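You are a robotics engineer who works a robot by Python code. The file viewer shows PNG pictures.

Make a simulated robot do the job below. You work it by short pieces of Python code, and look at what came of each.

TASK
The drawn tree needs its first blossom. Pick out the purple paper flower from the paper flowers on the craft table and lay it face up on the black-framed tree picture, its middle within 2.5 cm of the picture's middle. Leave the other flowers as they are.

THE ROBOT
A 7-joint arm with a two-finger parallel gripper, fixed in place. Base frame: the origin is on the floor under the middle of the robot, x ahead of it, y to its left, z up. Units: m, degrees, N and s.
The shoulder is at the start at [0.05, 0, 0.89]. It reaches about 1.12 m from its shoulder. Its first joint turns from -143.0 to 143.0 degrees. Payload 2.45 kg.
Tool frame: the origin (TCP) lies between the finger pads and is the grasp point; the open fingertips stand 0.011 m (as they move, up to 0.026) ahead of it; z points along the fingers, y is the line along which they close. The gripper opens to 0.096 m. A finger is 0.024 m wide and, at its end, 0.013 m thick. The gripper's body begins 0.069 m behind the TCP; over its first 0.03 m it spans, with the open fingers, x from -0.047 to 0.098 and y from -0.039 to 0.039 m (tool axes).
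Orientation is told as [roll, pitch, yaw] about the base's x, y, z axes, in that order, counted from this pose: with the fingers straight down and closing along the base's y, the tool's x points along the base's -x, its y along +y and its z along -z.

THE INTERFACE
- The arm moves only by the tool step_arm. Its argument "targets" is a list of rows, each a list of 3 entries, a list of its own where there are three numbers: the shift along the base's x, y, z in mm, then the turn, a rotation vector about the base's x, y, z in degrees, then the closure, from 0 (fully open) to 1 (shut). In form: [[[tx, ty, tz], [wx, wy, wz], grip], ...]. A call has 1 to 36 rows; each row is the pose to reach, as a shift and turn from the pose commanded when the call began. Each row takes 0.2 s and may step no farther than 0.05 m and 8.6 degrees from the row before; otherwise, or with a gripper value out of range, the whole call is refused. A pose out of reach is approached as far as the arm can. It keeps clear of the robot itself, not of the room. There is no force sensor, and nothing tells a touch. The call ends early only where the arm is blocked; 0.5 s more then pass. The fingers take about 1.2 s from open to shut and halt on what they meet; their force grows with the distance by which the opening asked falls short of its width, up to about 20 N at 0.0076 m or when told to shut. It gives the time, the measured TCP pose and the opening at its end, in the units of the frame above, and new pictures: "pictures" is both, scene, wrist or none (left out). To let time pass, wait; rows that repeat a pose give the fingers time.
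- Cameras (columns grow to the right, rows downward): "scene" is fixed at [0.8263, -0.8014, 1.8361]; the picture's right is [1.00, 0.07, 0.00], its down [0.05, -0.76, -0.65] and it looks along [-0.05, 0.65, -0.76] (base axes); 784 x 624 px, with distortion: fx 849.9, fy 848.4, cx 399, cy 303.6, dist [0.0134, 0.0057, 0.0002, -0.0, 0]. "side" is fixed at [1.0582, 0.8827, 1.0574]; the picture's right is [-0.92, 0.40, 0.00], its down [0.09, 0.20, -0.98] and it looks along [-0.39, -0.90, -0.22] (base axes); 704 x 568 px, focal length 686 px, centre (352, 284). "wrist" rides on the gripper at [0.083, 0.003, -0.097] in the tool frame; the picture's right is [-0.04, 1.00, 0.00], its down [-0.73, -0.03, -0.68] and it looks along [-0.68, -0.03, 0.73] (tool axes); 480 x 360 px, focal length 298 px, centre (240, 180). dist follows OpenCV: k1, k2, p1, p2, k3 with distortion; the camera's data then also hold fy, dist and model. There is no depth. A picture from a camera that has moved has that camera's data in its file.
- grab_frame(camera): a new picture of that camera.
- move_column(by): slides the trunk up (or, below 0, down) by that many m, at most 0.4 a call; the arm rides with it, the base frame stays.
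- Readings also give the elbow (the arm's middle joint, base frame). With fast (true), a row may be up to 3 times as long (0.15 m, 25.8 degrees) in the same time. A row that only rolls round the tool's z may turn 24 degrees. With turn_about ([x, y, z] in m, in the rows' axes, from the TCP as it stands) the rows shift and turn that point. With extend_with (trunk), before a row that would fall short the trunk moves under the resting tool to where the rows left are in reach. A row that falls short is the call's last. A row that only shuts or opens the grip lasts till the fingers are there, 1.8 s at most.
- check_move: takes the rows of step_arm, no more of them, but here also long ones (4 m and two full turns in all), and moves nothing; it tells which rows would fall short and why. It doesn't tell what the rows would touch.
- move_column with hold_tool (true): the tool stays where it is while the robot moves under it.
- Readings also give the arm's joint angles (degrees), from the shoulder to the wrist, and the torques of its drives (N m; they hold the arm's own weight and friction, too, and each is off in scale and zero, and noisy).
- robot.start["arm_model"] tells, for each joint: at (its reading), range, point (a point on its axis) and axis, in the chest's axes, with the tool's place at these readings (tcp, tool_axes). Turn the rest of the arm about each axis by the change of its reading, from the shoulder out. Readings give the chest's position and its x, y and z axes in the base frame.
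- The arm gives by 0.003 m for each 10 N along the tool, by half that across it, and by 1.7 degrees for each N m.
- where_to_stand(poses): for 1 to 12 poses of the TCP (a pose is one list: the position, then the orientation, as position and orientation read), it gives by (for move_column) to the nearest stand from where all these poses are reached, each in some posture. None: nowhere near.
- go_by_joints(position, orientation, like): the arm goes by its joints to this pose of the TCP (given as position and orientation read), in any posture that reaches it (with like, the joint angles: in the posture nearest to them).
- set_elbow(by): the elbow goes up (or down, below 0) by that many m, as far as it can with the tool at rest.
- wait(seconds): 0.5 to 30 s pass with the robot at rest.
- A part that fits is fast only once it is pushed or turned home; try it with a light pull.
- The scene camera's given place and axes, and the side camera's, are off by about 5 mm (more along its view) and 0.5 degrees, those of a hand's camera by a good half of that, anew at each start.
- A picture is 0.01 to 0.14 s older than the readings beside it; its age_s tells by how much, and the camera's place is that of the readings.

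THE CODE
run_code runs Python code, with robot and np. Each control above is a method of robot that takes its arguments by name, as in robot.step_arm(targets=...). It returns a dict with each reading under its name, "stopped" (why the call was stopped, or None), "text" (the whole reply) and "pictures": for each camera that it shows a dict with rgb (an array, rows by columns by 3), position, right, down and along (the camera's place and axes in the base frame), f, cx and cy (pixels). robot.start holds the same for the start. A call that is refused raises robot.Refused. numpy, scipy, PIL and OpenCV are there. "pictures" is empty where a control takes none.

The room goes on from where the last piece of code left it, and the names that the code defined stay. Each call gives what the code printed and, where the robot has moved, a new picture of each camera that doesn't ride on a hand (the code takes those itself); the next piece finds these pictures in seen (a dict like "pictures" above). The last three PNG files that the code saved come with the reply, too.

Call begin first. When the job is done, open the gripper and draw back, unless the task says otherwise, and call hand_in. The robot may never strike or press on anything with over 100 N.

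Request:
begin()

```text
The code runs in /workdir/runs/start0.
t: 0.0
position: [0.51, -0.0247, 0.9976]
orientation: [-0.1, 0.0, 0.0]
grip_width: 0.0961
joint angles: [4.6, 6.2, -1.8, 24.5, 3.8, 21.1, -5.2]
joint torques: [0.15, -12.64, 0.24, -4.29, 0.0, -0.02, 0.02]
elbow: [0.3174, -0.0045, 1.3857]
trunk travel left (down, up): [-0.55, 0.09]
chest position: [0.0006, 0.0005, 0.9748]
chest axes: [[1.0, -0.0002, 0.0], [0.0002, 1.0, -0.0001], [0.0, 0.0001, 1.0]]
at 0 s; pictures: scene, side
```

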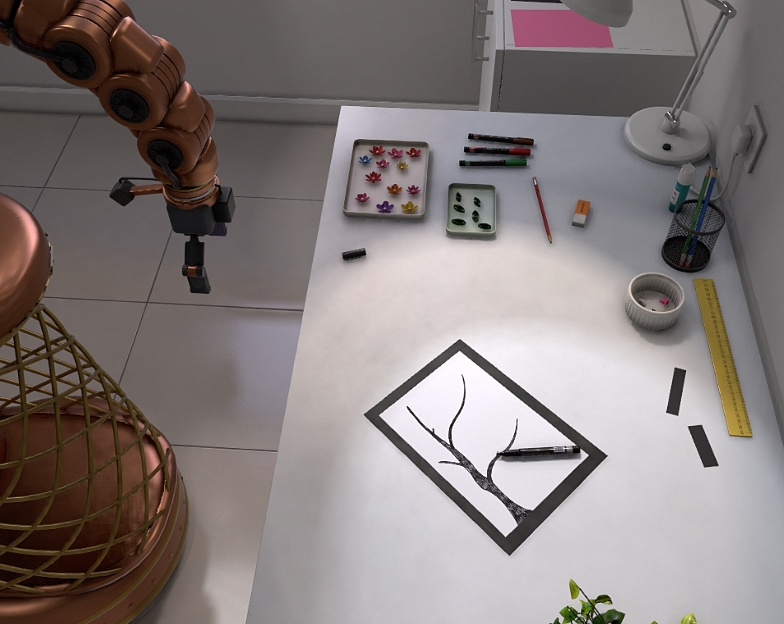

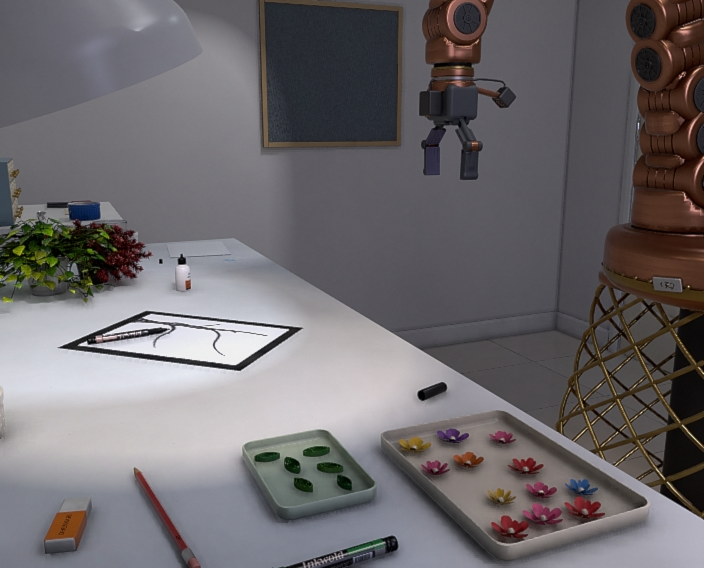

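```python
from PIL import Image
import cv2
print(robot.start.keys())
for k,v in robot.start.items():
    if k not in('pictures','text'): print(k,v)
P=robot.start['pictures']
for c,p in P.items():
    print(c,{k:v for k,v in p.items() if k!='rgb'})
def crop(p,x0,y0,x1,y1,s,name):
    im=Image.fromarray(p['rgb'][y0:y1,x0:x1]).resize(((x1-x0)*s,(y1-y0)*s),Image.BICUBIC); im.save(name)
crop(P['scene'],330,125,450,235,8,'a.png')
crop(P['side'],370,395,660,568,4,'b.png')
crop(P['scene'],350,325,620,565,4,'c.png')
```

```text
dict_keys(['stopped', 'text', 't', 'position', 'orientation', 'grip_width', 'joint angles', 'joint torques', 'elbow', 'trunk travel left (down, up)', 'chest position', 'chest axes', 'pictures', 'arm_model'])
stopped None
t 0.0
position [0.51, -0.0247, 0.9976]
orientation [-0.1, 0.0, 0.0]
grip_width 0.0961
joint angles [4.6, 6.2, -1.8, 24.5, 3.8, 21.1, -5.2]
joint torques [0.15, -12.64, 0.24, -4.29, 0.0, -0.02, 0.02]
elbow [0.3174, -0.0045, 1.3857]
trunk travel left (down, up) [-0.55, 0.09]
chest position [0.0006, 0.0005, 0.9748]
chest axes [[1.0, -0.0002, 0.0], [0.0002, 1.0, -0.0001], [0.0, 0.0001, 1.0]]
arm_model {'at': [4.61, 6.18, -1.78, 24.55, 3.78, 21.1, -5.16], 'range': [[-141.0, 141.0], [-24.0, 37.0], [-36.0, 36.0], [-17.0, 37.0], [-164.0, 164.0], [-39.0, 39.0], [-172.0, 172.0]], 'point': [[0.05, -0.0001, -0.0849], [0.0723, -0.0019, 0.1374], [0.1167, -0.0033, 0.2696], [0.3208, -0.0074, 0.4101], [0.3828, -0.013, 0.3787], [0.5094, -0.0245, 0.2343], [0.5094, -0.0245, 0.1743]], 'axis': [[0.0, 0.0001, -1.0], [0.2412, 2.9903, 0.0003], [1.8901, -0.1524, -0.6358], [0.2422, 3.9857, -0.2353], [0.8896, -0.0806, -0.4495], [0.2707, 2.9878, 0.0002], [0.0, 0.0001, -1.0]], 'slides': [False, False, False, False, False, False, False], 'tcp': [0.5094, -0.0245, 0.0227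], 'tool_axes': [[-1.0, 0.0002, 0.0], [0.0002, 1.0, 0.0001], [0.0, 0.0001, -1.0]]}
scene {'position': array([ 0.8263, -0.8014,  1.8361]), 'right': array([0.9975, 0.0705, 0.    ]), 'down': array([ 0.0537, -0.7595, -0.6483]), 'along': array([-0.0457,  0.6467, -0.7614]), 'f': 849.9, 'cx': 399.0, 'cy': 303.6, 'fy': 848.4, 'dist': array([ 0.0134,  0.0057,  0.0002, -0.    ,  0.    ]), 'model': 'radial', 'age_s': 0.092}
wrist {'position': array([ 0.4264, -0.0202,  1.0943]), 'right': array([ 0.0406,  0.9992, -0.0011]), 'down': array([ 0.7337, -0.0289,  0.6789]), 'along': array([ 0.6782, -0.0284, -0.7342]), 'f': 298.4, 'cx': 240.0, 'cy': 180.0, 'age_s': 0.044}
side {'position': array([1.0582, 0.8827, 1.0574]), 'right': array([-0.917 ,  0.3988,  0.    ]), 'down': array([ 0.0868,  0.1995, -0.9761]), 'along': array([-0.3892, -0.8951, -0.2175]), 'f': 686.2, 'cx': 352.0, 'cy': 284.0, 'age_s': 0.081}
at 0 s; pictures: a.png, b.png, c.png
```

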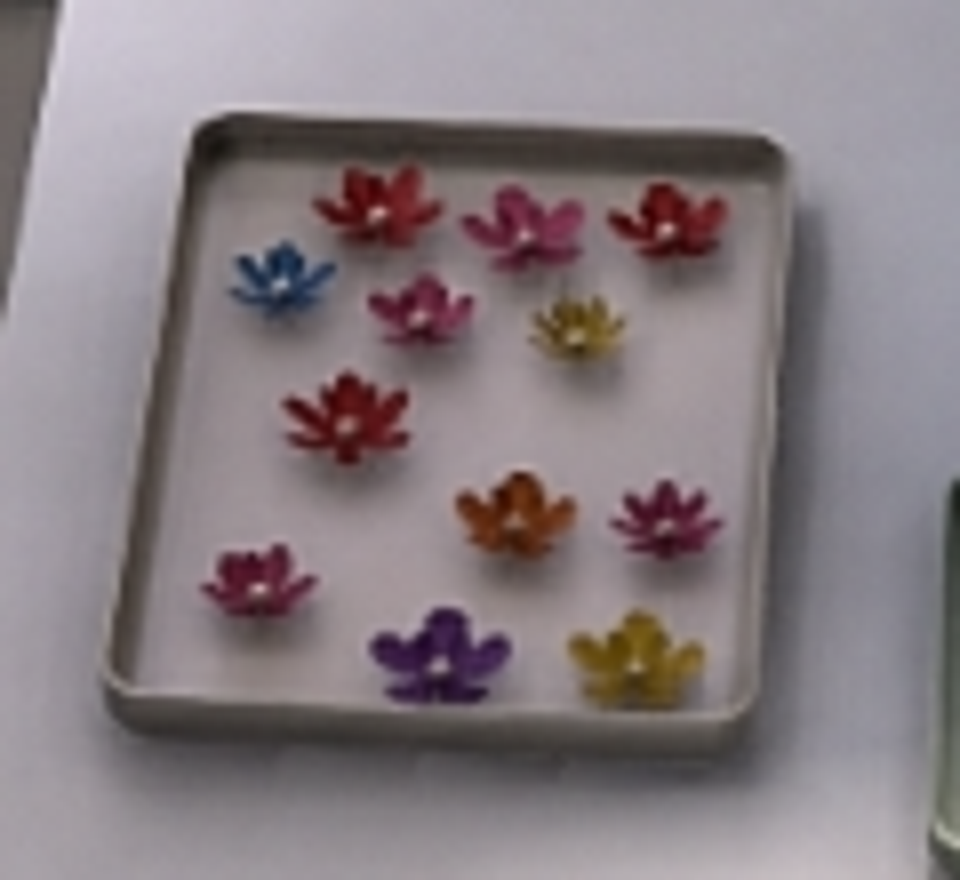

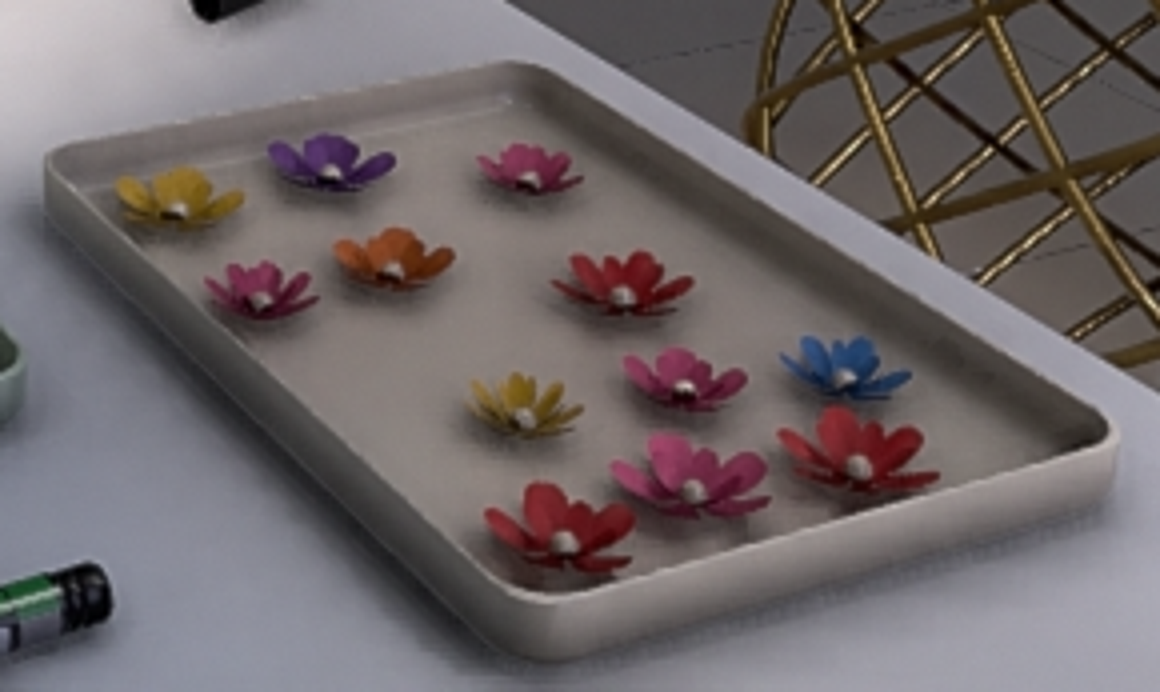

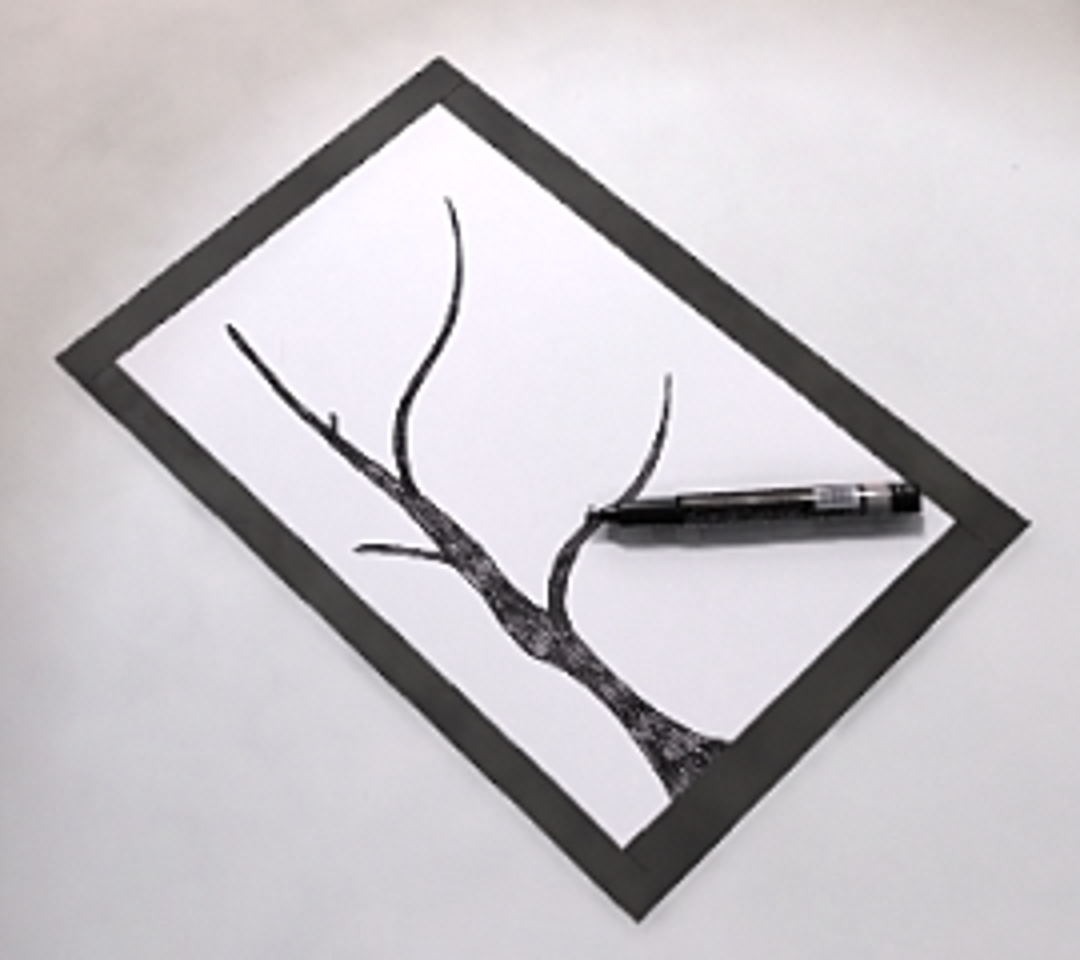

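```python
def ray(p,u,v):
    fx=p['f'];fy=p.get('fy',fx)
    if 'dist' in p:
        K=np.array([[fx,0,p['cx']],[0,fy,p['cy']],[0,0,1.]])
        x,y=cv2.undistortPoints(np.array([[[u,v]]],float),K,np.array(p['dist'],float))[0,0]
    else: x=(u-p['cx'])/fx;y=(v-p['cy'])/fy
    d=x*p['right']+y*p['down']+p['along']; return np.array(p['position']),d/np.linalg.norm(d)
def tri(rs):
    A=np.zeros((3,3));b=np.zeros(3)
    for o,d in rs:
        M=np.eye(3)-np.outer(d,d);A+=M;b+=M@o
    X=np.linalg.solve(A,b)
    return X,[round(float(np.linalg.norm(np.cross(X-o,d))),4) for o,d in rs]
def onz(p,u,v,z):
    o,d=ray(p,u,v);return o+d*(z-o[2])/d[2]
def proj(p,X):
    q=np.array(X)-p['position'];x=q@p['right']/(q@p['along']);y=q@p['down']/(q@p['along'])
    if 'dist' in p:
        r2=x*x+y*y;k=1+p['dist'][0]*r2+p['dist'][1]*r2*r2;x*=k;y*=k
    return np.array([p['cx']+p['f']*x,p['cy']+p.get('fy',p['f'])*y])
np.set_printoptions(precision=4,suppress=True)
S=P['scene'];D=P['side']
fl={'purple':((441,665),(331,174)),'yellow':((637,664),(177,210)),'pinkL':((259,588),(529,181)),'orange':((517,521),(393,269)),'pinkR':((667,527),(260,300)),'redmid':((348,426),(623,296)),'blue':((282,285),(845,378)),'red1':((378,213),(859,467)),'red2':((668,230),(564,543))}
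for k,(a,b) in fl.items():
    print(k,tri([ray(S,330+a[0]/8-.5,125+a[1]/8-.5),ray(D,370+b[0]/4-.5,395+b[1]/4-.5)]))
cs={'top':((440,57),(241,370.5)),'left':((55,358),(303,328)),'bot':((639,922),(146,310.5)),'right':((1031,523),(58,347.5))}
for k,(a,b) in cs.items():
    print(k,tri([ray(S,350+a[0]/4-.5,325+a[1]/4-.5),ray(D,*b)]))
Image.fromarray(P['wrist']['rgb']).resize((960,720)).save('a.png')
```

```text
purple (array([0.7174, 0.3438, 0.76  ]), [0.0018, 0.0018])
yellow (array([0.7623, 0.3468, 0.7604]), [0.0018, 0.0018])
pinkL (array([0.6737, 0.3664, 0.7599]), [0.001, 0.001])
orange (array([0.7313, 0.3935, 0.7605]), [0.0017, 0.0017])
pinkR (array([0.7666, 0.3938, 0.7604]), [0.0016, 0.0016])
redmid (array([0.6894, 0.4241, 0.7601]), [0.0009, 0.0009])
blue (array([0.6691, 0.4734, 0.7606]), [0.0006, 0.0006])
red1 (array([0.6903, 0.5018, 0.7606]), [0.0002, 0.0002])
red2 (array([0.7612, 0.5006, 0.7607]), [0.0007, 0.0007])
top (array([0.859 , 0.0514, 0.7542]), [0.0052, 0.0052])
left (array([ 0.7188, -0.1022,  0.7538]), [0.0045, 0.0045])
bot (array([ 0.9331, -0.3119,  0.7552]), [0.006, 0.006])
right (array([ 1.076 , -0.1507,  0.7551]), [0.0064, 0.0064])
at 0 s; pictures: a.png
```

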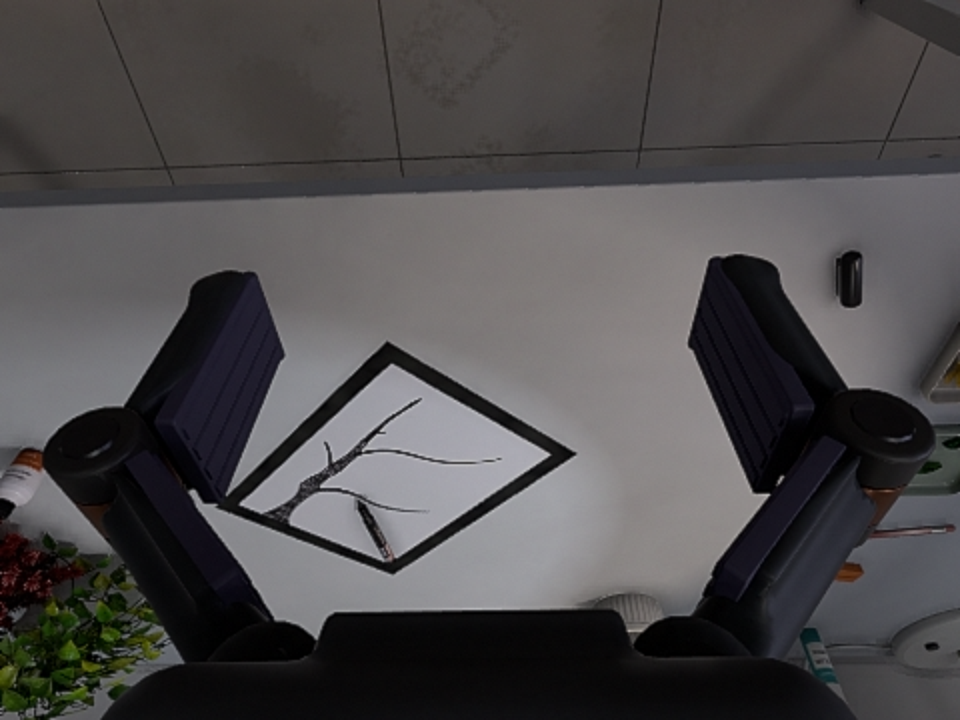

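```python
from scipy.spatial.transform import Rotation as Rot
cmd={'p':np.array(robot.start['position'],float),'R':Rot.identity(),'g':0.0}
last=None
def rows_to(p=None,R=None,g=None,step=0.03,astep=6,hold=0):
    p=cmd['p'] if p is None else np.array(p,float); R=cmd['R'] if R is None else R; g=cmd['g'] if g is None else g
    dp=p-cmd['p']; w=(R*cmd['R'].inv()).as_rotvec(degrees=True)
    n=int(max(1,np.ceil(np.linalg.norm(dp)/step),np.ceil(np.linalg.norm(w)/astep)))
    rows=[[list(map(float,dp*1000*i/n)),list(map(float,w*i/n)),float(g)] for i in range(1,n+1)]
    rows+= [rows[-1]]*hold
    return rows,p,R,g
def go(p=None,R=None,g=None,step=0.03,astep=6,hold=1,pictures='wrist'):
    global last
    rows,p,R,g=rows_to(p,R,g,step,astep,hold)
    r=robot.step_arm(targets=rows,pictures=pictures); last=r
    cmd.update(p=p,R=R,g=g)
    print('cmd',p,'->',r['position'],r['orientation'],'w',r['grip_width'],'stopped',r['stopped'],'t',r['t'])
    if r['stopped']: print(r['text'])
    return r
def yaw(a): return Rot.from_euler('z',a,degrees=True)
def save(p,name,s=2): Image.fromarray(p['rgb']).resize((p['rgb'].shape[1]*s,p['rgb'].shape[0]*s),Image.BICUBIC).save(name)
rows,*_=rows_to([0.717,0.344,0.88])
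print(robot.check_move(targets=rows)['text'])
print(robot.where_to_stand(poses=[[0.717,0.344,0.77,0,0,0],[0.717,0.344,0.9,0,0,0],[0.897,-0.128,0.77,0,0,0],[0.897,-0.128,0.9,0,0,0]])['text'])
```

```text
would fall short: row 15 (row 15: joint 6 at its end (1 is at the shoulder); short by 0.013 m and 0.0 degrees; no clear posture reaches the last pose from here; it does with the tool turned by [15.0, 0.0, 0.0] degrees about the base axes; with extend_with the robot looks for a place from which the rows are in reach)
by: None
at 0 s; pictures: scene, side
```

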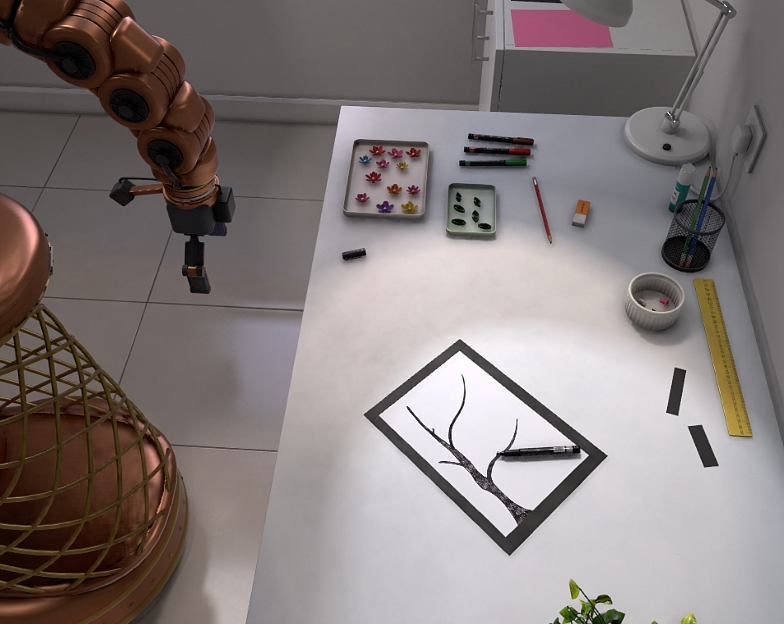

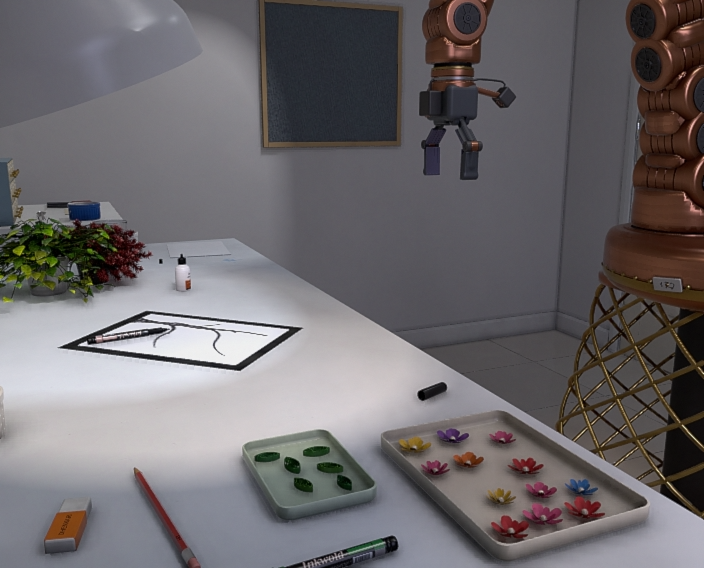

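```python
def ori(R): return list(map(float,R.as_euler('xyz',degrees=True)))
def lean(pos,t,yw=0):
    # tilt fingers outward (away from the robot) by t degrees
    a=np.arctan2(pos[1],pos[0]-0.05); ax=np.array([np.sin(a),-np.cos(a),0])
    return Rot.from_rotvec(ax*np.radians(t))*yaw(yw)
for nm,xy in (('flower',(0.717,0.344)),('pic',(0.897,-0.128))):
    for z in (0.77,0.82,0.88):
        out=[]
        for t in (0,5,10,15,20,30):
            pos=[*xy,z]
            r=robot.where_to_stand(poses=[pos+ori(lean(pos,t))])
            out.append((t,r['text']))
        print(nm,z,out)
```

```text
flower 0.77 [(0, 'by: None'), (5, 'by: 0.0'), (10, 'by: 0.0'), (15, 'by: 0.0'), (20, 'by: 0.0'), (30, 'by: 0.0')]
flower 0.82 [(0, 'by: None'), (5, 'by: 0.0'), (10, 'by: 0.0'), (15, 'by: 0.0'), (20, 'by: 0.0'), (30, 'by: 0.0')]
flower 0.88 [(0, 'by: None'), (5, 'by: 0.0'), (10, 'by: 0.0'), (15, 'by: 0.0'), (20, 'by: 0.0'), (30, 'by: 0.0')]
pic 0.77 [(0, 'by: None'), (5, 'by: None'), (10, 'by: None'), (15, 'by: None'), (20, 'by: None'), (30, 'by: 0.0')]
pic 0.82 [(0, 'by: None'), (5, 'by: None'), (10, 'by: None'), (15, 'by: None'), (20, 'by: None'), (30, 'by: 0.0')]
pic 0.88 [(0, 'by: None'), (5, 'by: None'), (10, 'by: None'), (15, 'by: None'), (20, 'by: None'), (30, 'by: 0.0')]
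at 0 s; pictures: scene, side
```

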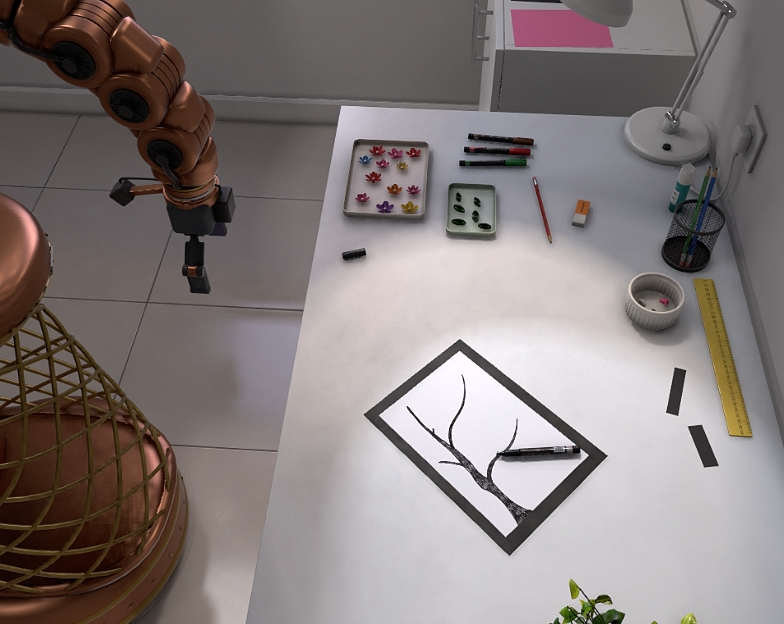

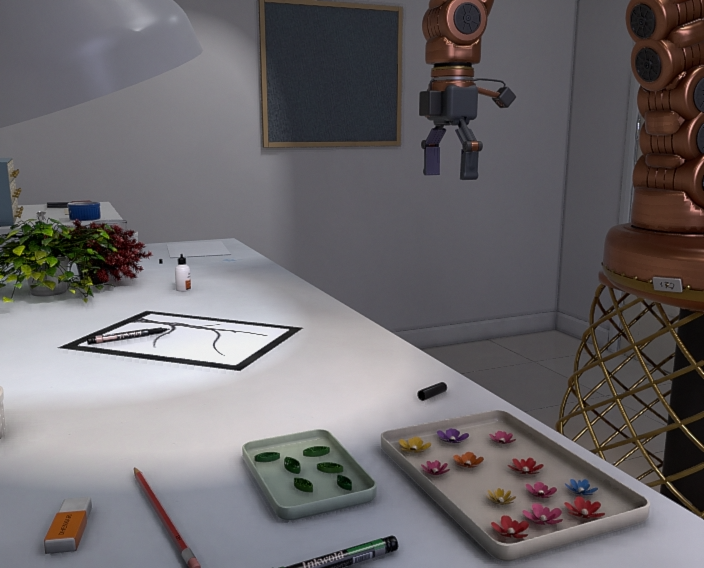

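```python
def RT(psi,t):
    # closing axis level; fingers lean toward the camera's side (camera on the upper side) by t
    return yaw(psi)*Rot.from_euler('y',t,degrees=True)
R0=np.array([[-1,0,0],[0,1,0],[0,0,-1.]])
def axes(R): return R.as_matrix()@R0   # columns: tool x,y,z
print(axes(RT(-90,25)))
for psi in (-188,-180,-170,-160,-150,-140,170,160,150,140):
    out=[]
    for t in (20,22,24,26,28,30,33,36):
        r=robot.where_to_stand(poses=[[0.893,-0.124,0.77]+ori(RT(psi,t))])
        out.append((t,r['by']))
    print('pic',psi,out)
for psi in (-60,-75,-90,-105,-120,-135,-150,-170,180,150,120,90):
    out=[]
    for t in (10,20,25,30):
        r=robot.where_to_stand(poses=[[0.717,0.344,0.77]+ori(RT(psi,t))])
        out.append((t,r['by']))
    print('fl',psi,out)
```

```text
[[-0.      1.     -0.    ]
 [ 0.9063  0.      0.4226]
 [ 0.4226  0.     -0.9063]]
pic -188 [(20, None), (22, None), (24, None), (26, None), (28, 0.0), (30, 0.0), (33, 0.0), (36, 0.0)]
pic -180 [(20, None), (22, None), (24, 0.0), (26, 0.0), (28, 0.0), (30, 0.0), (33, 0.0), (36, 0.0)]
pic -170 [(20, None), (22, None), (24, None), (26, 0.0), (28, 0.0), (30, 0.0), (33, 0.0), (36, 0.0)]
pic -160 [(20, None), (22, None), (24, None), (26, None), (28, 0.0), (30, 0.0), (33, 0.0), (36, 0.0)]
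pic -150 [(20, None), (22, None), (24, None), (26, None), (28, None), (30, None), (33, 0.0), (36, 0.0)]
pic -140 [(20, None), (22, None), (24, None), (26, None), (28, None), (30, None), (33, None), (36, None)]
pic 170 [(20, None), (22, None), (24, None), (26, 0.0), (28, 0.0), (30, 0.0), (33, 0.0), (36, 0.0)]
pic 160 [(20, None), (22, None), (24, None), (26, 0.0), (28, 0.0), (30, 0.0), (33, 0.0), (36, 0.0)]
pic 150 [(20, None), (22, None), (24, None), (26, 0.0), (28, 0.0), (30, 0.0), (33, 0.0), (36, 0.0)]
pic 140 [(20, None), (22, None), (24, None), (26, None), (28, None), (30, 0.0), (33, 0.0), (36, 0.0)]
fl -60 [(10, None), (20, None), (25, None), (30, None)]
fl -75 [(10, 0.0), (20, 0.0), (25, 0.0), (30, 0.0)]
fl -90 [(10, 0.0), (20, 0.0), (25, 0.0), (30, 0.0)]
fl -105 [(10, 0.0), (20, 0.0), (25, 0.0), (30, 0.0)]
fl -120 [(10, 0.0), (20, 0.0), (25, 0.0), (30, 0.0)]
fl -135 [(10, 0.0), (20, 0.0), (25, 0.0), (30, 0.0)]
fl -150 [(10, 0.0), (20, 0.0), (25, 0.0), (30, 0.0)]
fl -170 [(10, 0.0), (20, 0.0), (25, 0.0), (30, 0.0)]
fl 180 [(10, 0.0), (20, 0.0), (25, 0.0), (30, 0.0)]
fl 150 [(10, 0.0), (20, 0.0), (25, 0.0), (30, 0.0)]
fl 120 [(10, 0.0), (20, None), (25, None), (30, None)]
fl 90 [(10, None), (20, None), (25, None), (30, None)]
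at 0 s; pictures: scene, side
```

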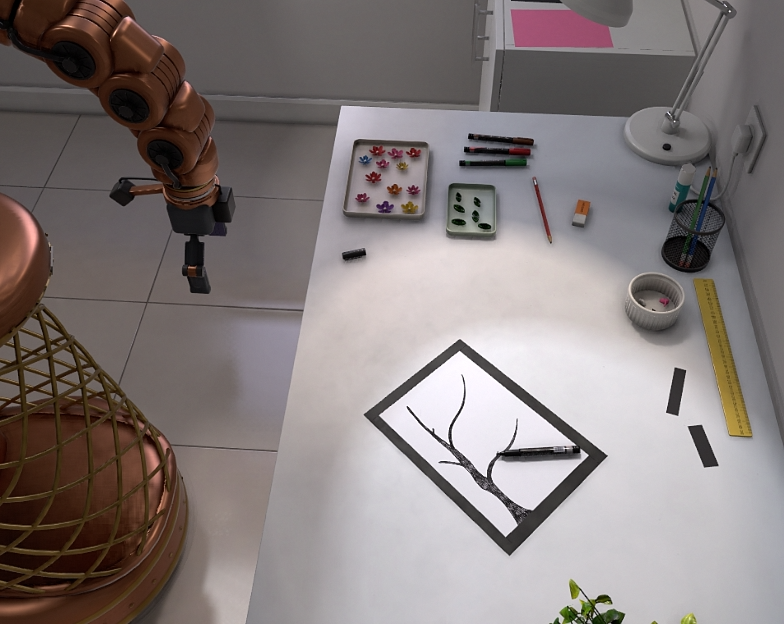

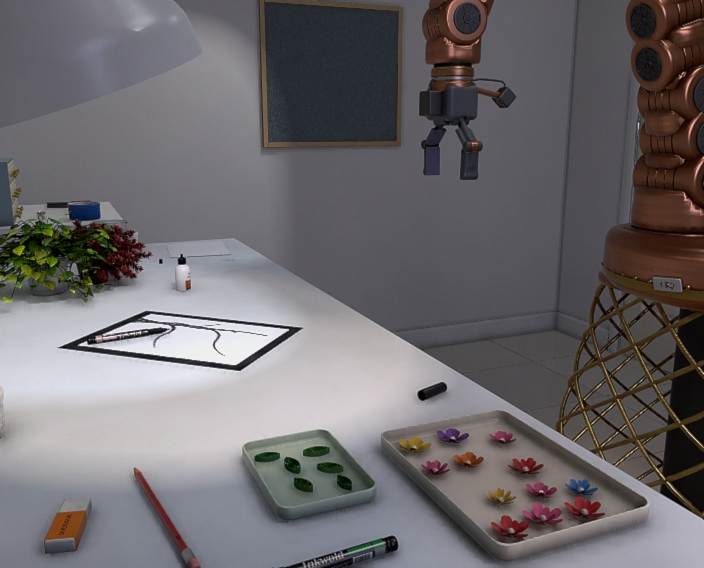

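```python
rows,*_=rows_to([0.717,0.32,0.88],RT(-95,27))
print(len(rows),robot.check_move(targets=rows)['text'])
```

```text
17 every row is in reach
at 0 s; pictures: scene, side
```

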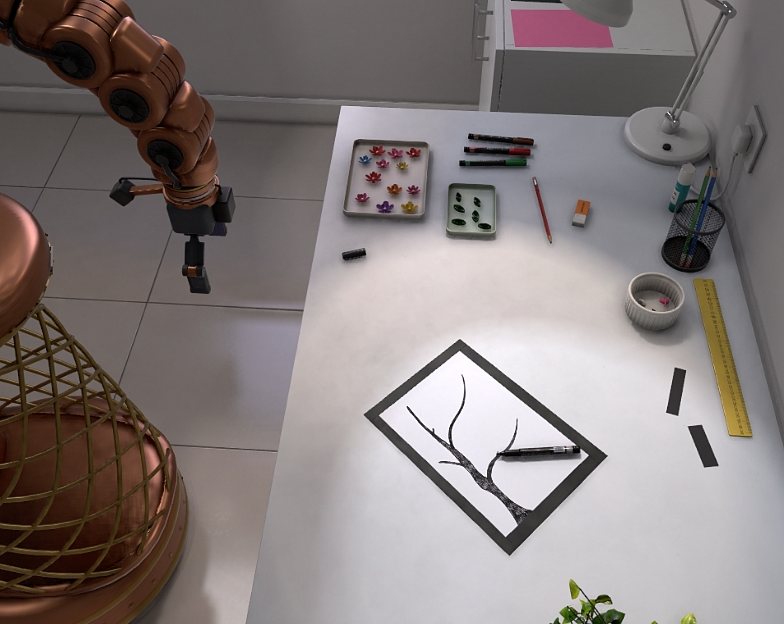

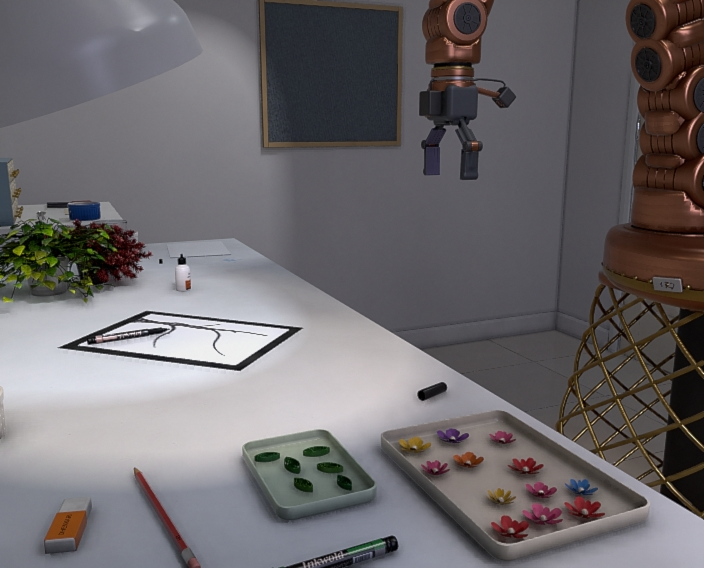

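```python
r=go([0.717,0.32,0.88],RT(-95,27),hold=2); print(r['joint angles'])
W=[r['pictures']['wrist']]; save(W[-1],'a.png')
```

```text
cmd [0.717 0.32  0.88 ] -> [0.7136, 0.3206, 0.8809] [0.0, 27.1, -94.7] w 0.0961 stopped None t 4.0
[-9.2, 22.1, -4.9, 9.1, 30.9, 22.8, 103.9]
at 4 s; pictures: scene, side, a.png
```

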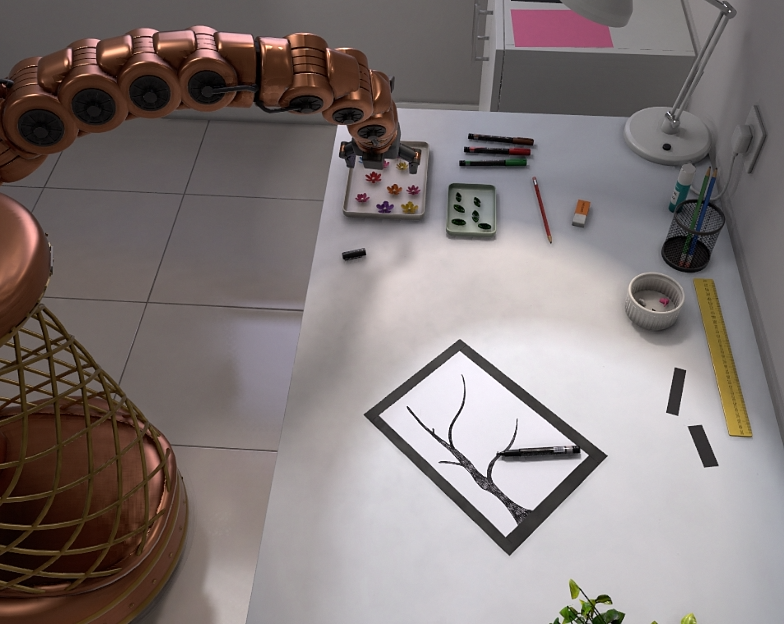

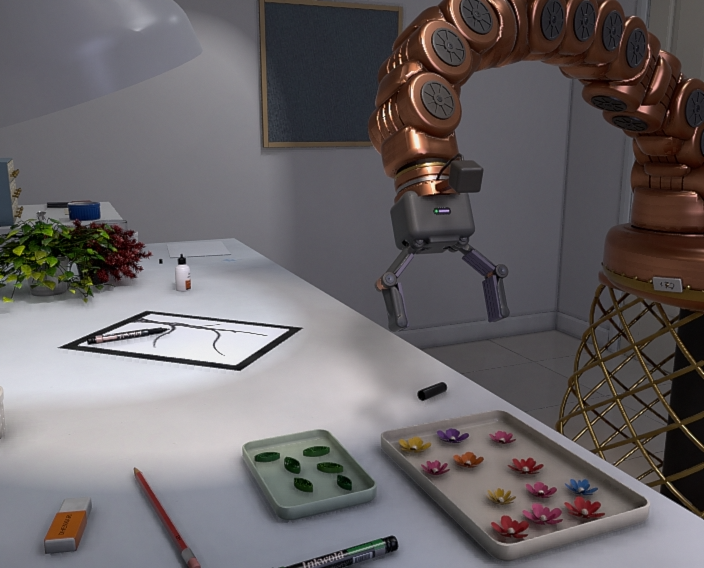

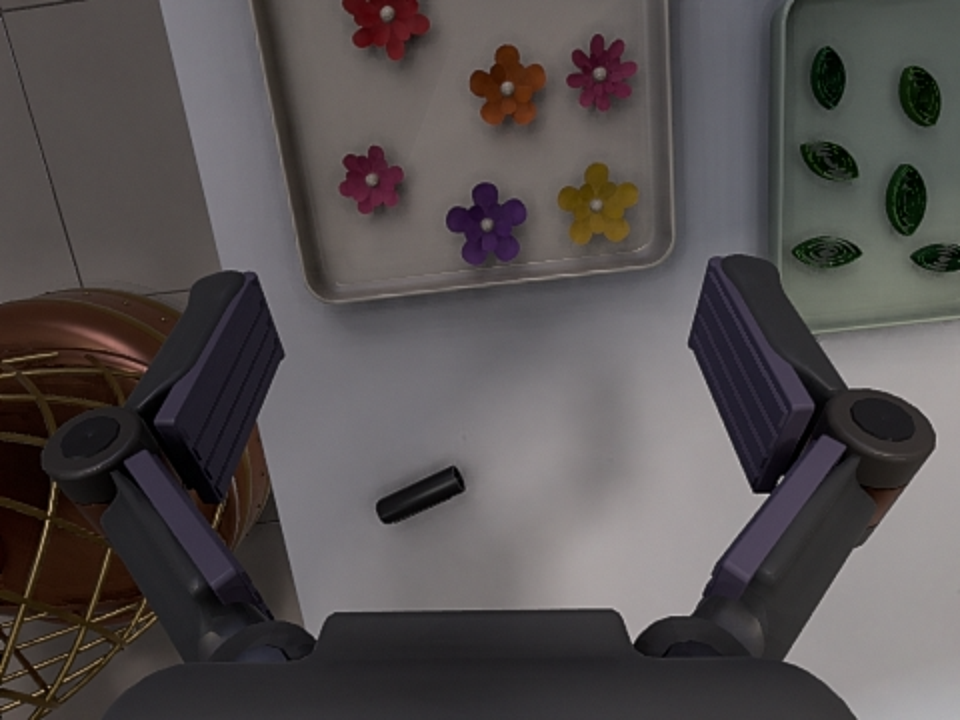

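```python
r=robot.wait(seconds=1); print(r['position'],r['orientation'])
W=[robot.grab_frame(camera='wrist')['pictures']['wrist']]
for p in ([0.677,0.345,0.82],[0.757,0.345,0.82],[0.717,0.345,0.82]):
    r=go(p,hold=4); r=robot.wait(seconds=0.7); print(r['position'],r['orientation'],r['chest position'])
    W.append(robot.grab_frame(camera='wrist')['pictures']['wrist'])
for i,n in zip((1,2,3),'abc'): save(W[i],n+'.png')
```

```text
[0.715, 0.3216, 0.8801] [0.1, 27.1, -94.7]
cmd [0.677 0.345 0.82 ] -> [0.6771, 0.3465, 0.8195] [0.1, 27.1, -94.7] w 0.0961 stopped None t 6.5
[0.677, 0.3465, 0.8195] [0.1, 27.1, -94.7] [0.0007, 0.0006, 0.9748]
cmd [0.757 0.345 0.82 ] -> [0.7565, 0.3453, 0.8201] [0.1, 27.1, -94.7] w 0.0961 stopped None t 8.8
[0.7565, 0.3453, 0.82] [0.1, 27.1, -94.7] [-0.0003, 0.0012, 0.9721]
cmd [0.717 0.345 0.82 ] -> [0.7174, 0.3453, 0.8214] [0.1, 27.1, -94.7] w 0.0961 stopped None t 10.8
[0.7175, 0.3453, 0.8215] [0.1, 27.1, -94.7] [-0.0003, 0.0012, 0.9721]
at 12 s; pictures: scene, side, a.png, b.png, c.png
```

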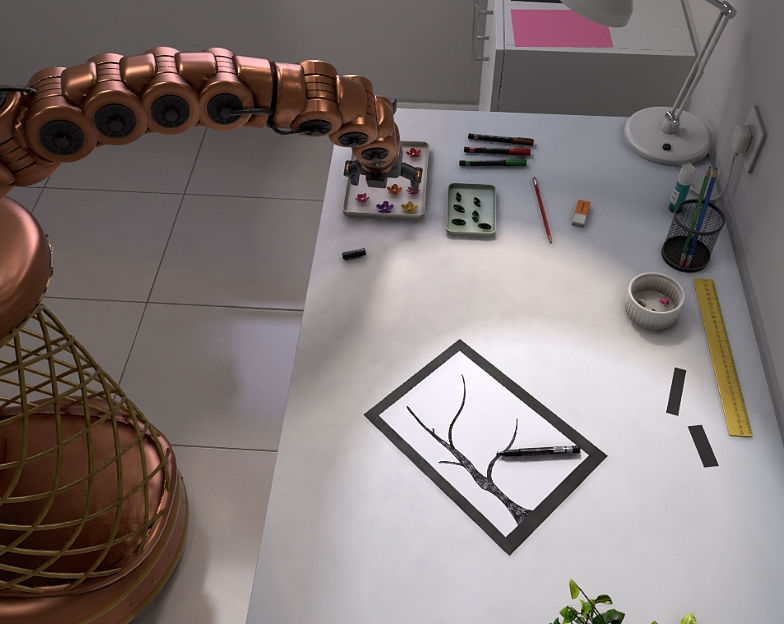

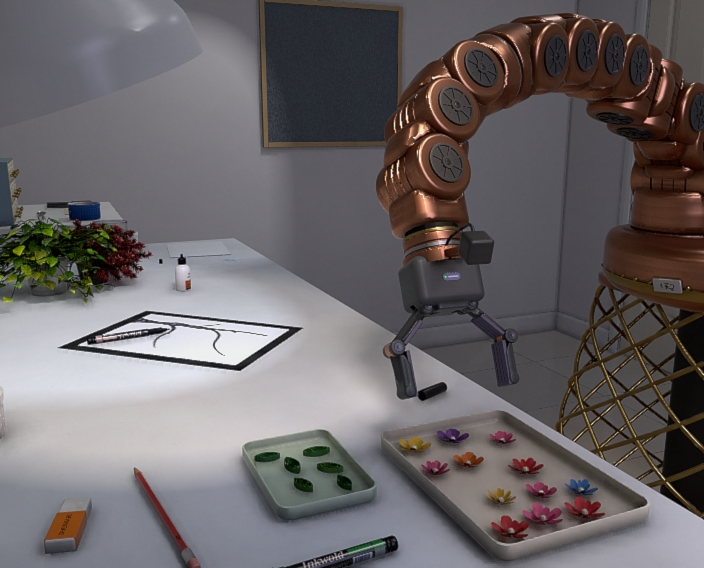

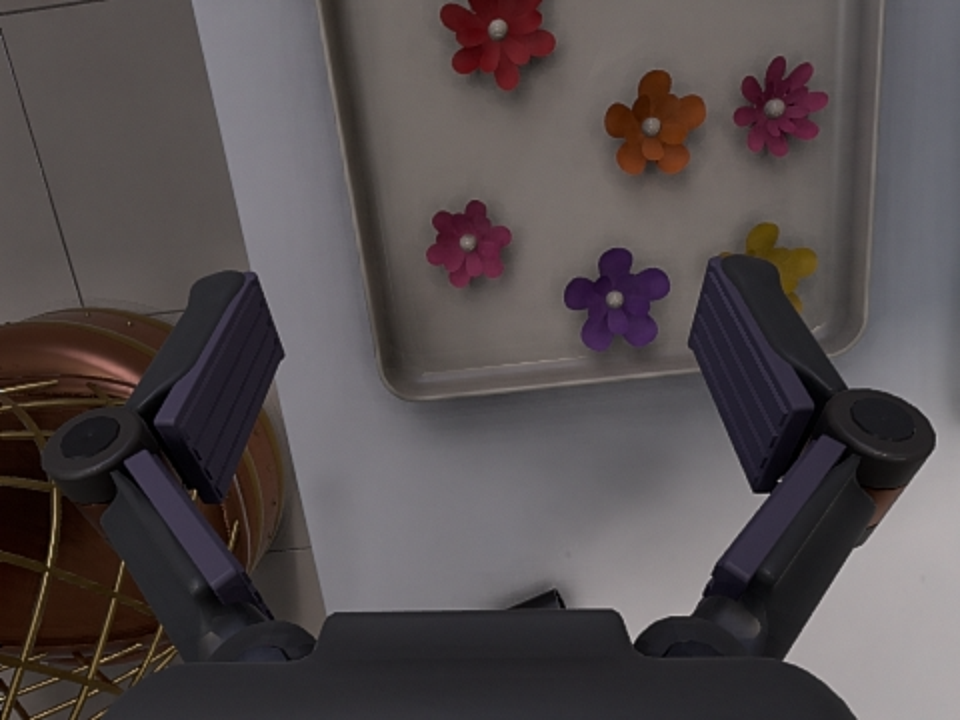

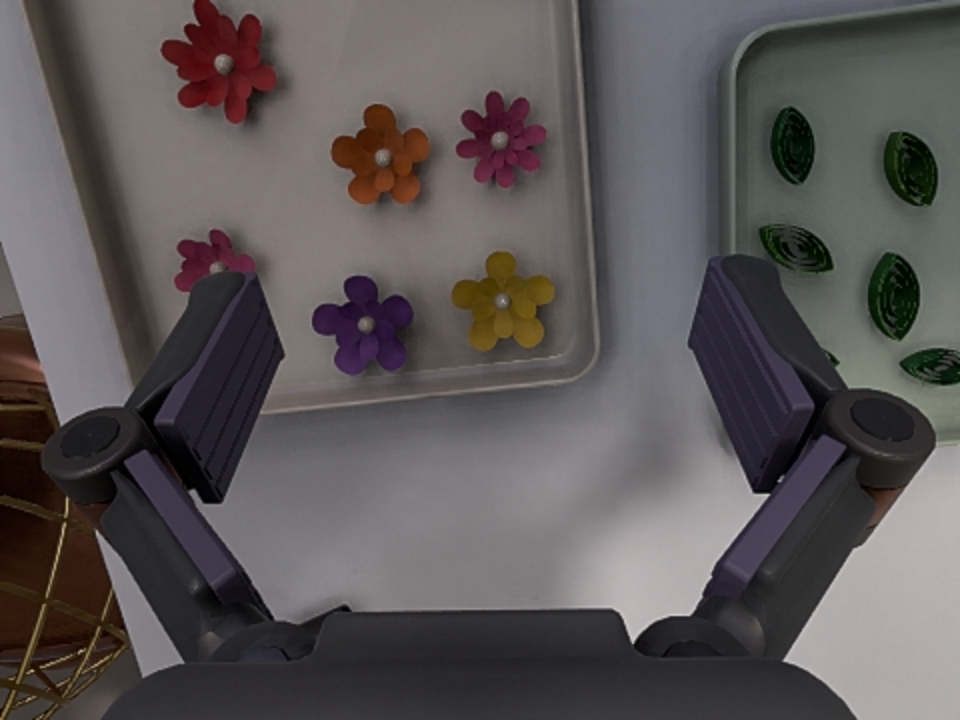

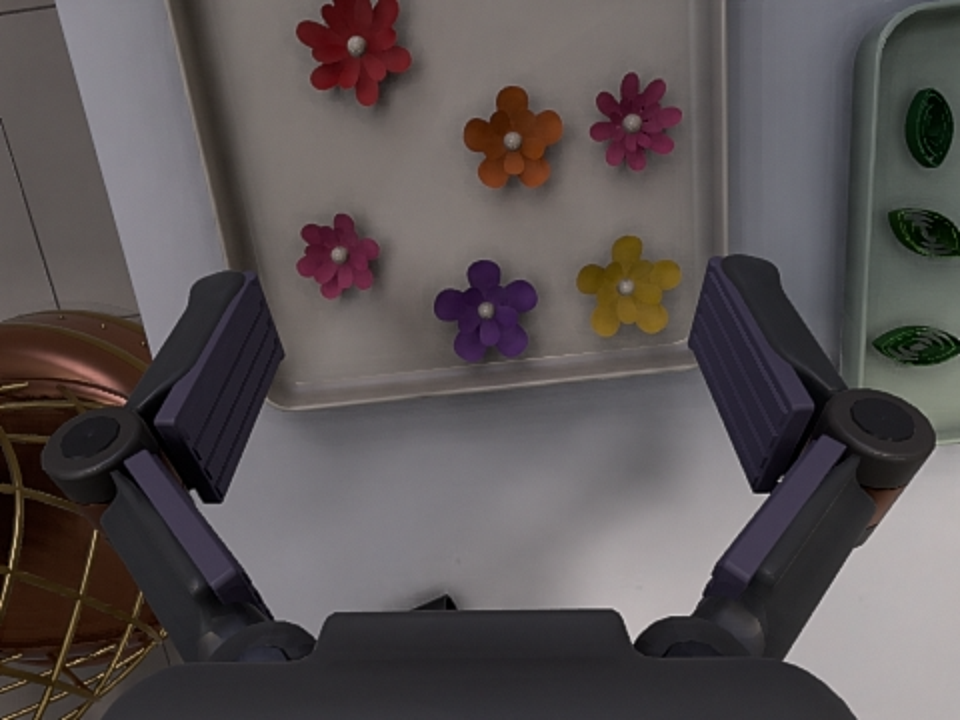

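```python
def bead(p,u,v,r=5):
    im=p['rgb'].astype(float); u0,v0=int(round(u)),int(round(v))
    sub=im[v0-r:v0+r+1,u0-r:u0+r+1]; m=sub.min(2); w=np.clip(m-(m.max()+np.percentile(m,20))/2*0.8,0,None)
    yy,xx=np.mgrid[-r:r+1,-r:r+1]; return u0+(w*xx).sum()/w.sum(),v0+(w*yy).sum()/w.sum()
obs={'purple':[(487,225),(614,298),(366,324),(486,310)],'orange':[(507,88),(651,126),(383,158),(512,141)],'pinkR':[(600,74),(775,107),(500,140),(632,122)],'yellow':[(597,205),None,(502,301),(626,287)],'pinkL':[(372,180),(467,242),None,(339,255)]}
B={}
for k,o in obs.items():
    rs=[]
    for p,uv in zip(W,o):
        if uv is None: continue
        u,v=bead(p,uv[0]/2-.25,uv[1]/2-.25); rs.append(ray(p,u,v))
    B[k],e=tri(rs); print(k,B[k],e)
def ortho(p,z,x0,x1,y0,y1,res=0.0002):
    xs=np.arange(x0,x1,res);ys=np.arange(y1,y0,-res);X,Y=np.meshgrid(xs,ys)
    q=np.stack([X,Y,np.full_like(X,z)],-1)-p['position'];d=q@p['along']
    x=q@p['right']/d;y=q@p['down']/d
    if 'dist' in p:
        r2=x*x+y*y;k=1+p['dist'][0]*r2+p['dist'][1]*r2*r2;x=x*k;y=y*k
    return cv2.remap(p['rgb'],(p['cx']+p['f']*x).astype('f4'),(p['cy']+p.get('fy',p['f'])*y).astype('f4'),cv2.INTER_CUBIC)
def grid(im,x0,x1,y0,y1,res,g=0.01):
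    im=im.copy()
    for x in np.arange(np.ceil(x0/g)*g,x1,g):
        u=int(round((x-x0)/res)); im[:,u:u+1]=im[:,u:u+1]*0.7+70; cv2.putText(im,'%.0f'%(x*100),(u+2,12),0,0.4,(255,255,0),1)
    for y in np.arange(np.ceil(y0/g)*g,y1,g):
        v=int(round((y1-y)/res)); im[v:v+1]=im[v:v+1]*0.7+70; cv2.putText(im,'%.0f'%(y*100),(2,v-2),0,0.4,(255,255,0),1)
    return im
box=(0.645,0.795,0.305,0.425)
im=ortho(W[3],B['purple'][2]+0.004,*box,res=0.00015)
im=np.clip(im*1.5,0,255).astype('u1')
Image.fromarray(grid(im,*box,0.00015)).save('a.png')
crop(W[1],270,110,350,190,10,'b.png');crop(W[2],143,122,223,202,10,'c.png')
```

```text
purple [0.7163 0.3392 0.756 ] [0.0005, 0.0005, 0.0, 0.0006]
orange [0.7302 0.3892 0.7551] [0.0003, 0.0006, 0.0002, 0.0007]
pinkR [0.7658 0.39   0.7553] [0.0001, 0.0007, 0.0002, 0.0006]
yellow [0.7614 0.3414 0.7549] [0.0003, 0.0002, 0.0003]
pinkL [0.6723 0.3621 0.7554] [0.0007, 0.0008, 0.0007]
at 12 s; pictures: a.png, b.png, c.png
```

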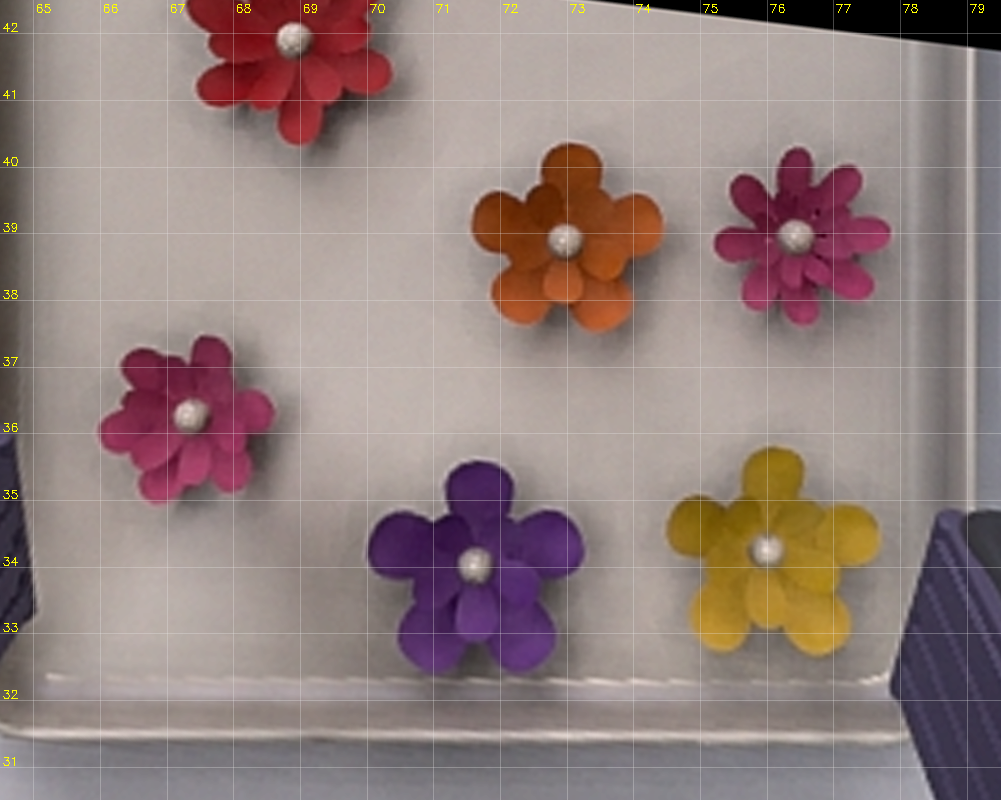

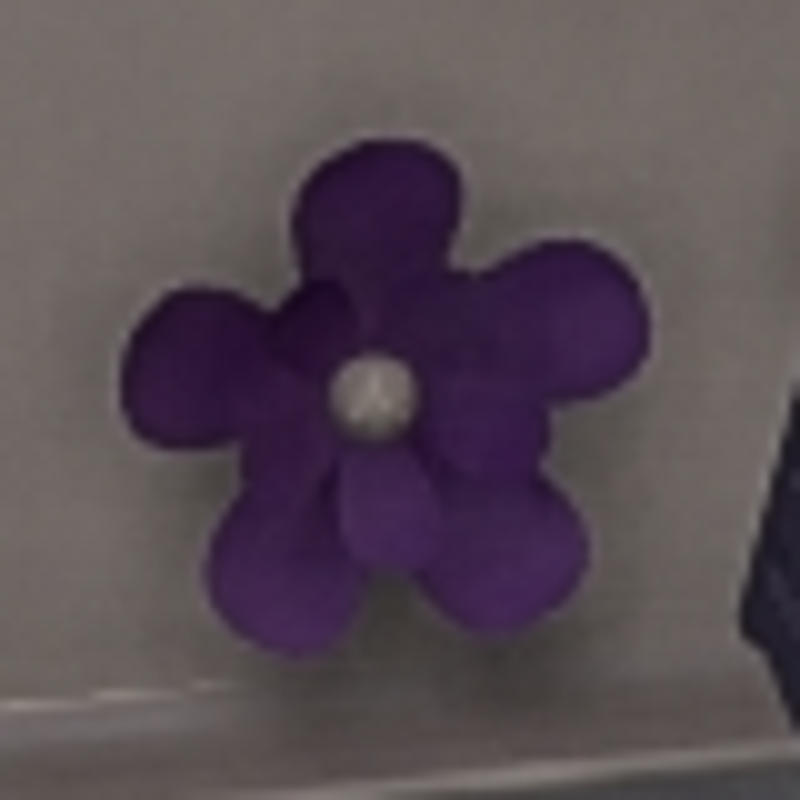

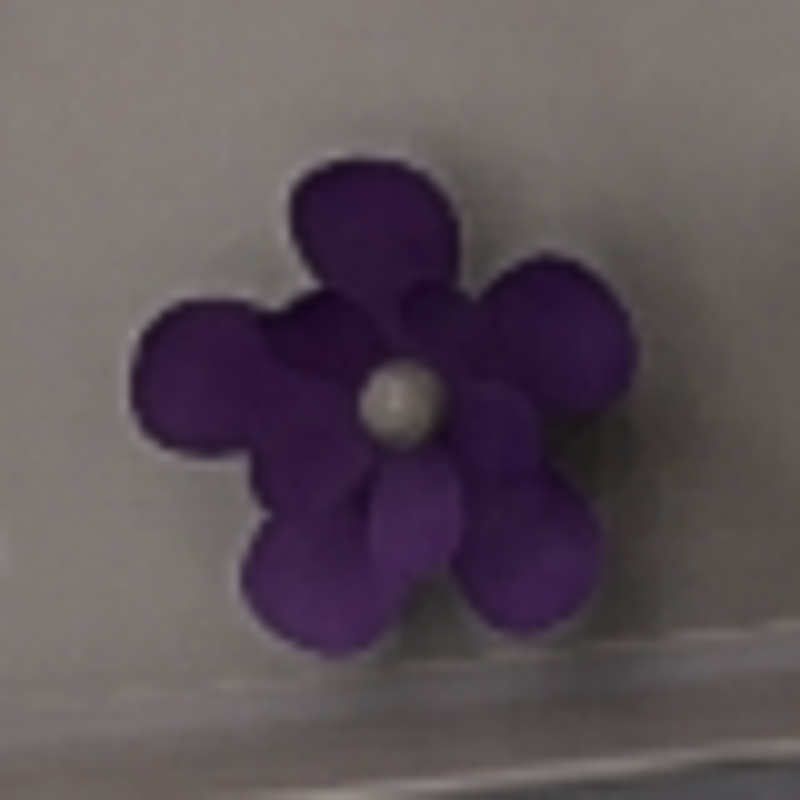

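```python
views=[]
def snap():
    robot.wait(seconds=0.8); r=robot.grab_frame(camera='wrist'); return r['pictures']['wrist']
for p,psi,t in (([0.717,0.36,0.83],-80,10),([0.717,0.36,0.83],-130,12),([0.715,0.37,0.83],-175,15),([0.715,0.37,0.82],-170,40),([0.715,0.36,0.82],-130,45),([0.715,0.36,0.81],-100,42)):
    rows,*_=rows_to(p,RT(psi,t)); c=robot.check_move(targets=rows)['text']
    if not c.startswith('every'): print(psi,t,c); continue
    r=go(p,RT(psi,t),hold=3,pictures='none'); print(r['joint angles']); views.append(snap())
Image.fromarray(np.vstack([np.hstack([v['rgb'] for v in views[i:i+2]]) for i in range(0,len(views)-1,2)])).save('a.png')
```

```text
cmd [0.717 0.36  0.83 ] -> [0.7162, 0.3592, 0.8299] [0.1, 10.2, -80.1] w 0.0961 stopped None t 13.2
[-20.6, 30.2, -2.6, -3.5, 9.8, 33.5, 107.8]
cmd [0.717 0.36  0.83 ] -> [0.7164, 0.3617, 0.8302] [-0.1, 11.8, -130.1] w 0.0961 stopped None t 16.4
[-30.4, 24.6, 2.7, 6.2, 3.8, 23.5, 154.2]
-175 15 would fall short: row 6, 7, 8 (row 6: joint 7 at its end (1 is at the shoulder); short by 0.001 m and 8.0 degrees; another posture of the arm reaches the last pose; with extend_with the robot looks for a place from which the rows are in reach)
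-170 40 would fall short: row 7, 8, 9 (row 7: joint 3, 7 at its end (1 is at the shoulder); short by 0.002 m and 4.0 degrees; another posture of the arm reaches the last pose; with extend_with the robot looks for a place from which the rows are in reach)
cmd [0.715 0.36  0.82 ] -> [0.7141, 0.3606, 0.8188] [-0.2, 44.9, -129.8] w 0.0961 stopped None t 19.6
[-49.6, 19.0, 25.6, 17.0, 33.2, 5.9, 97.1]
cmd [0.715 0.36  0.81 ] -> [0.716, 0.3595, 0.8103] [0.0, 41.9, -100.0] w 0.0961 stopped None t 22.7
[-47.4, 24.5, 23.5, 8.7, 33.3, 20.7, 86.0]
at 23 s; pictures: scene, side, a.png
```

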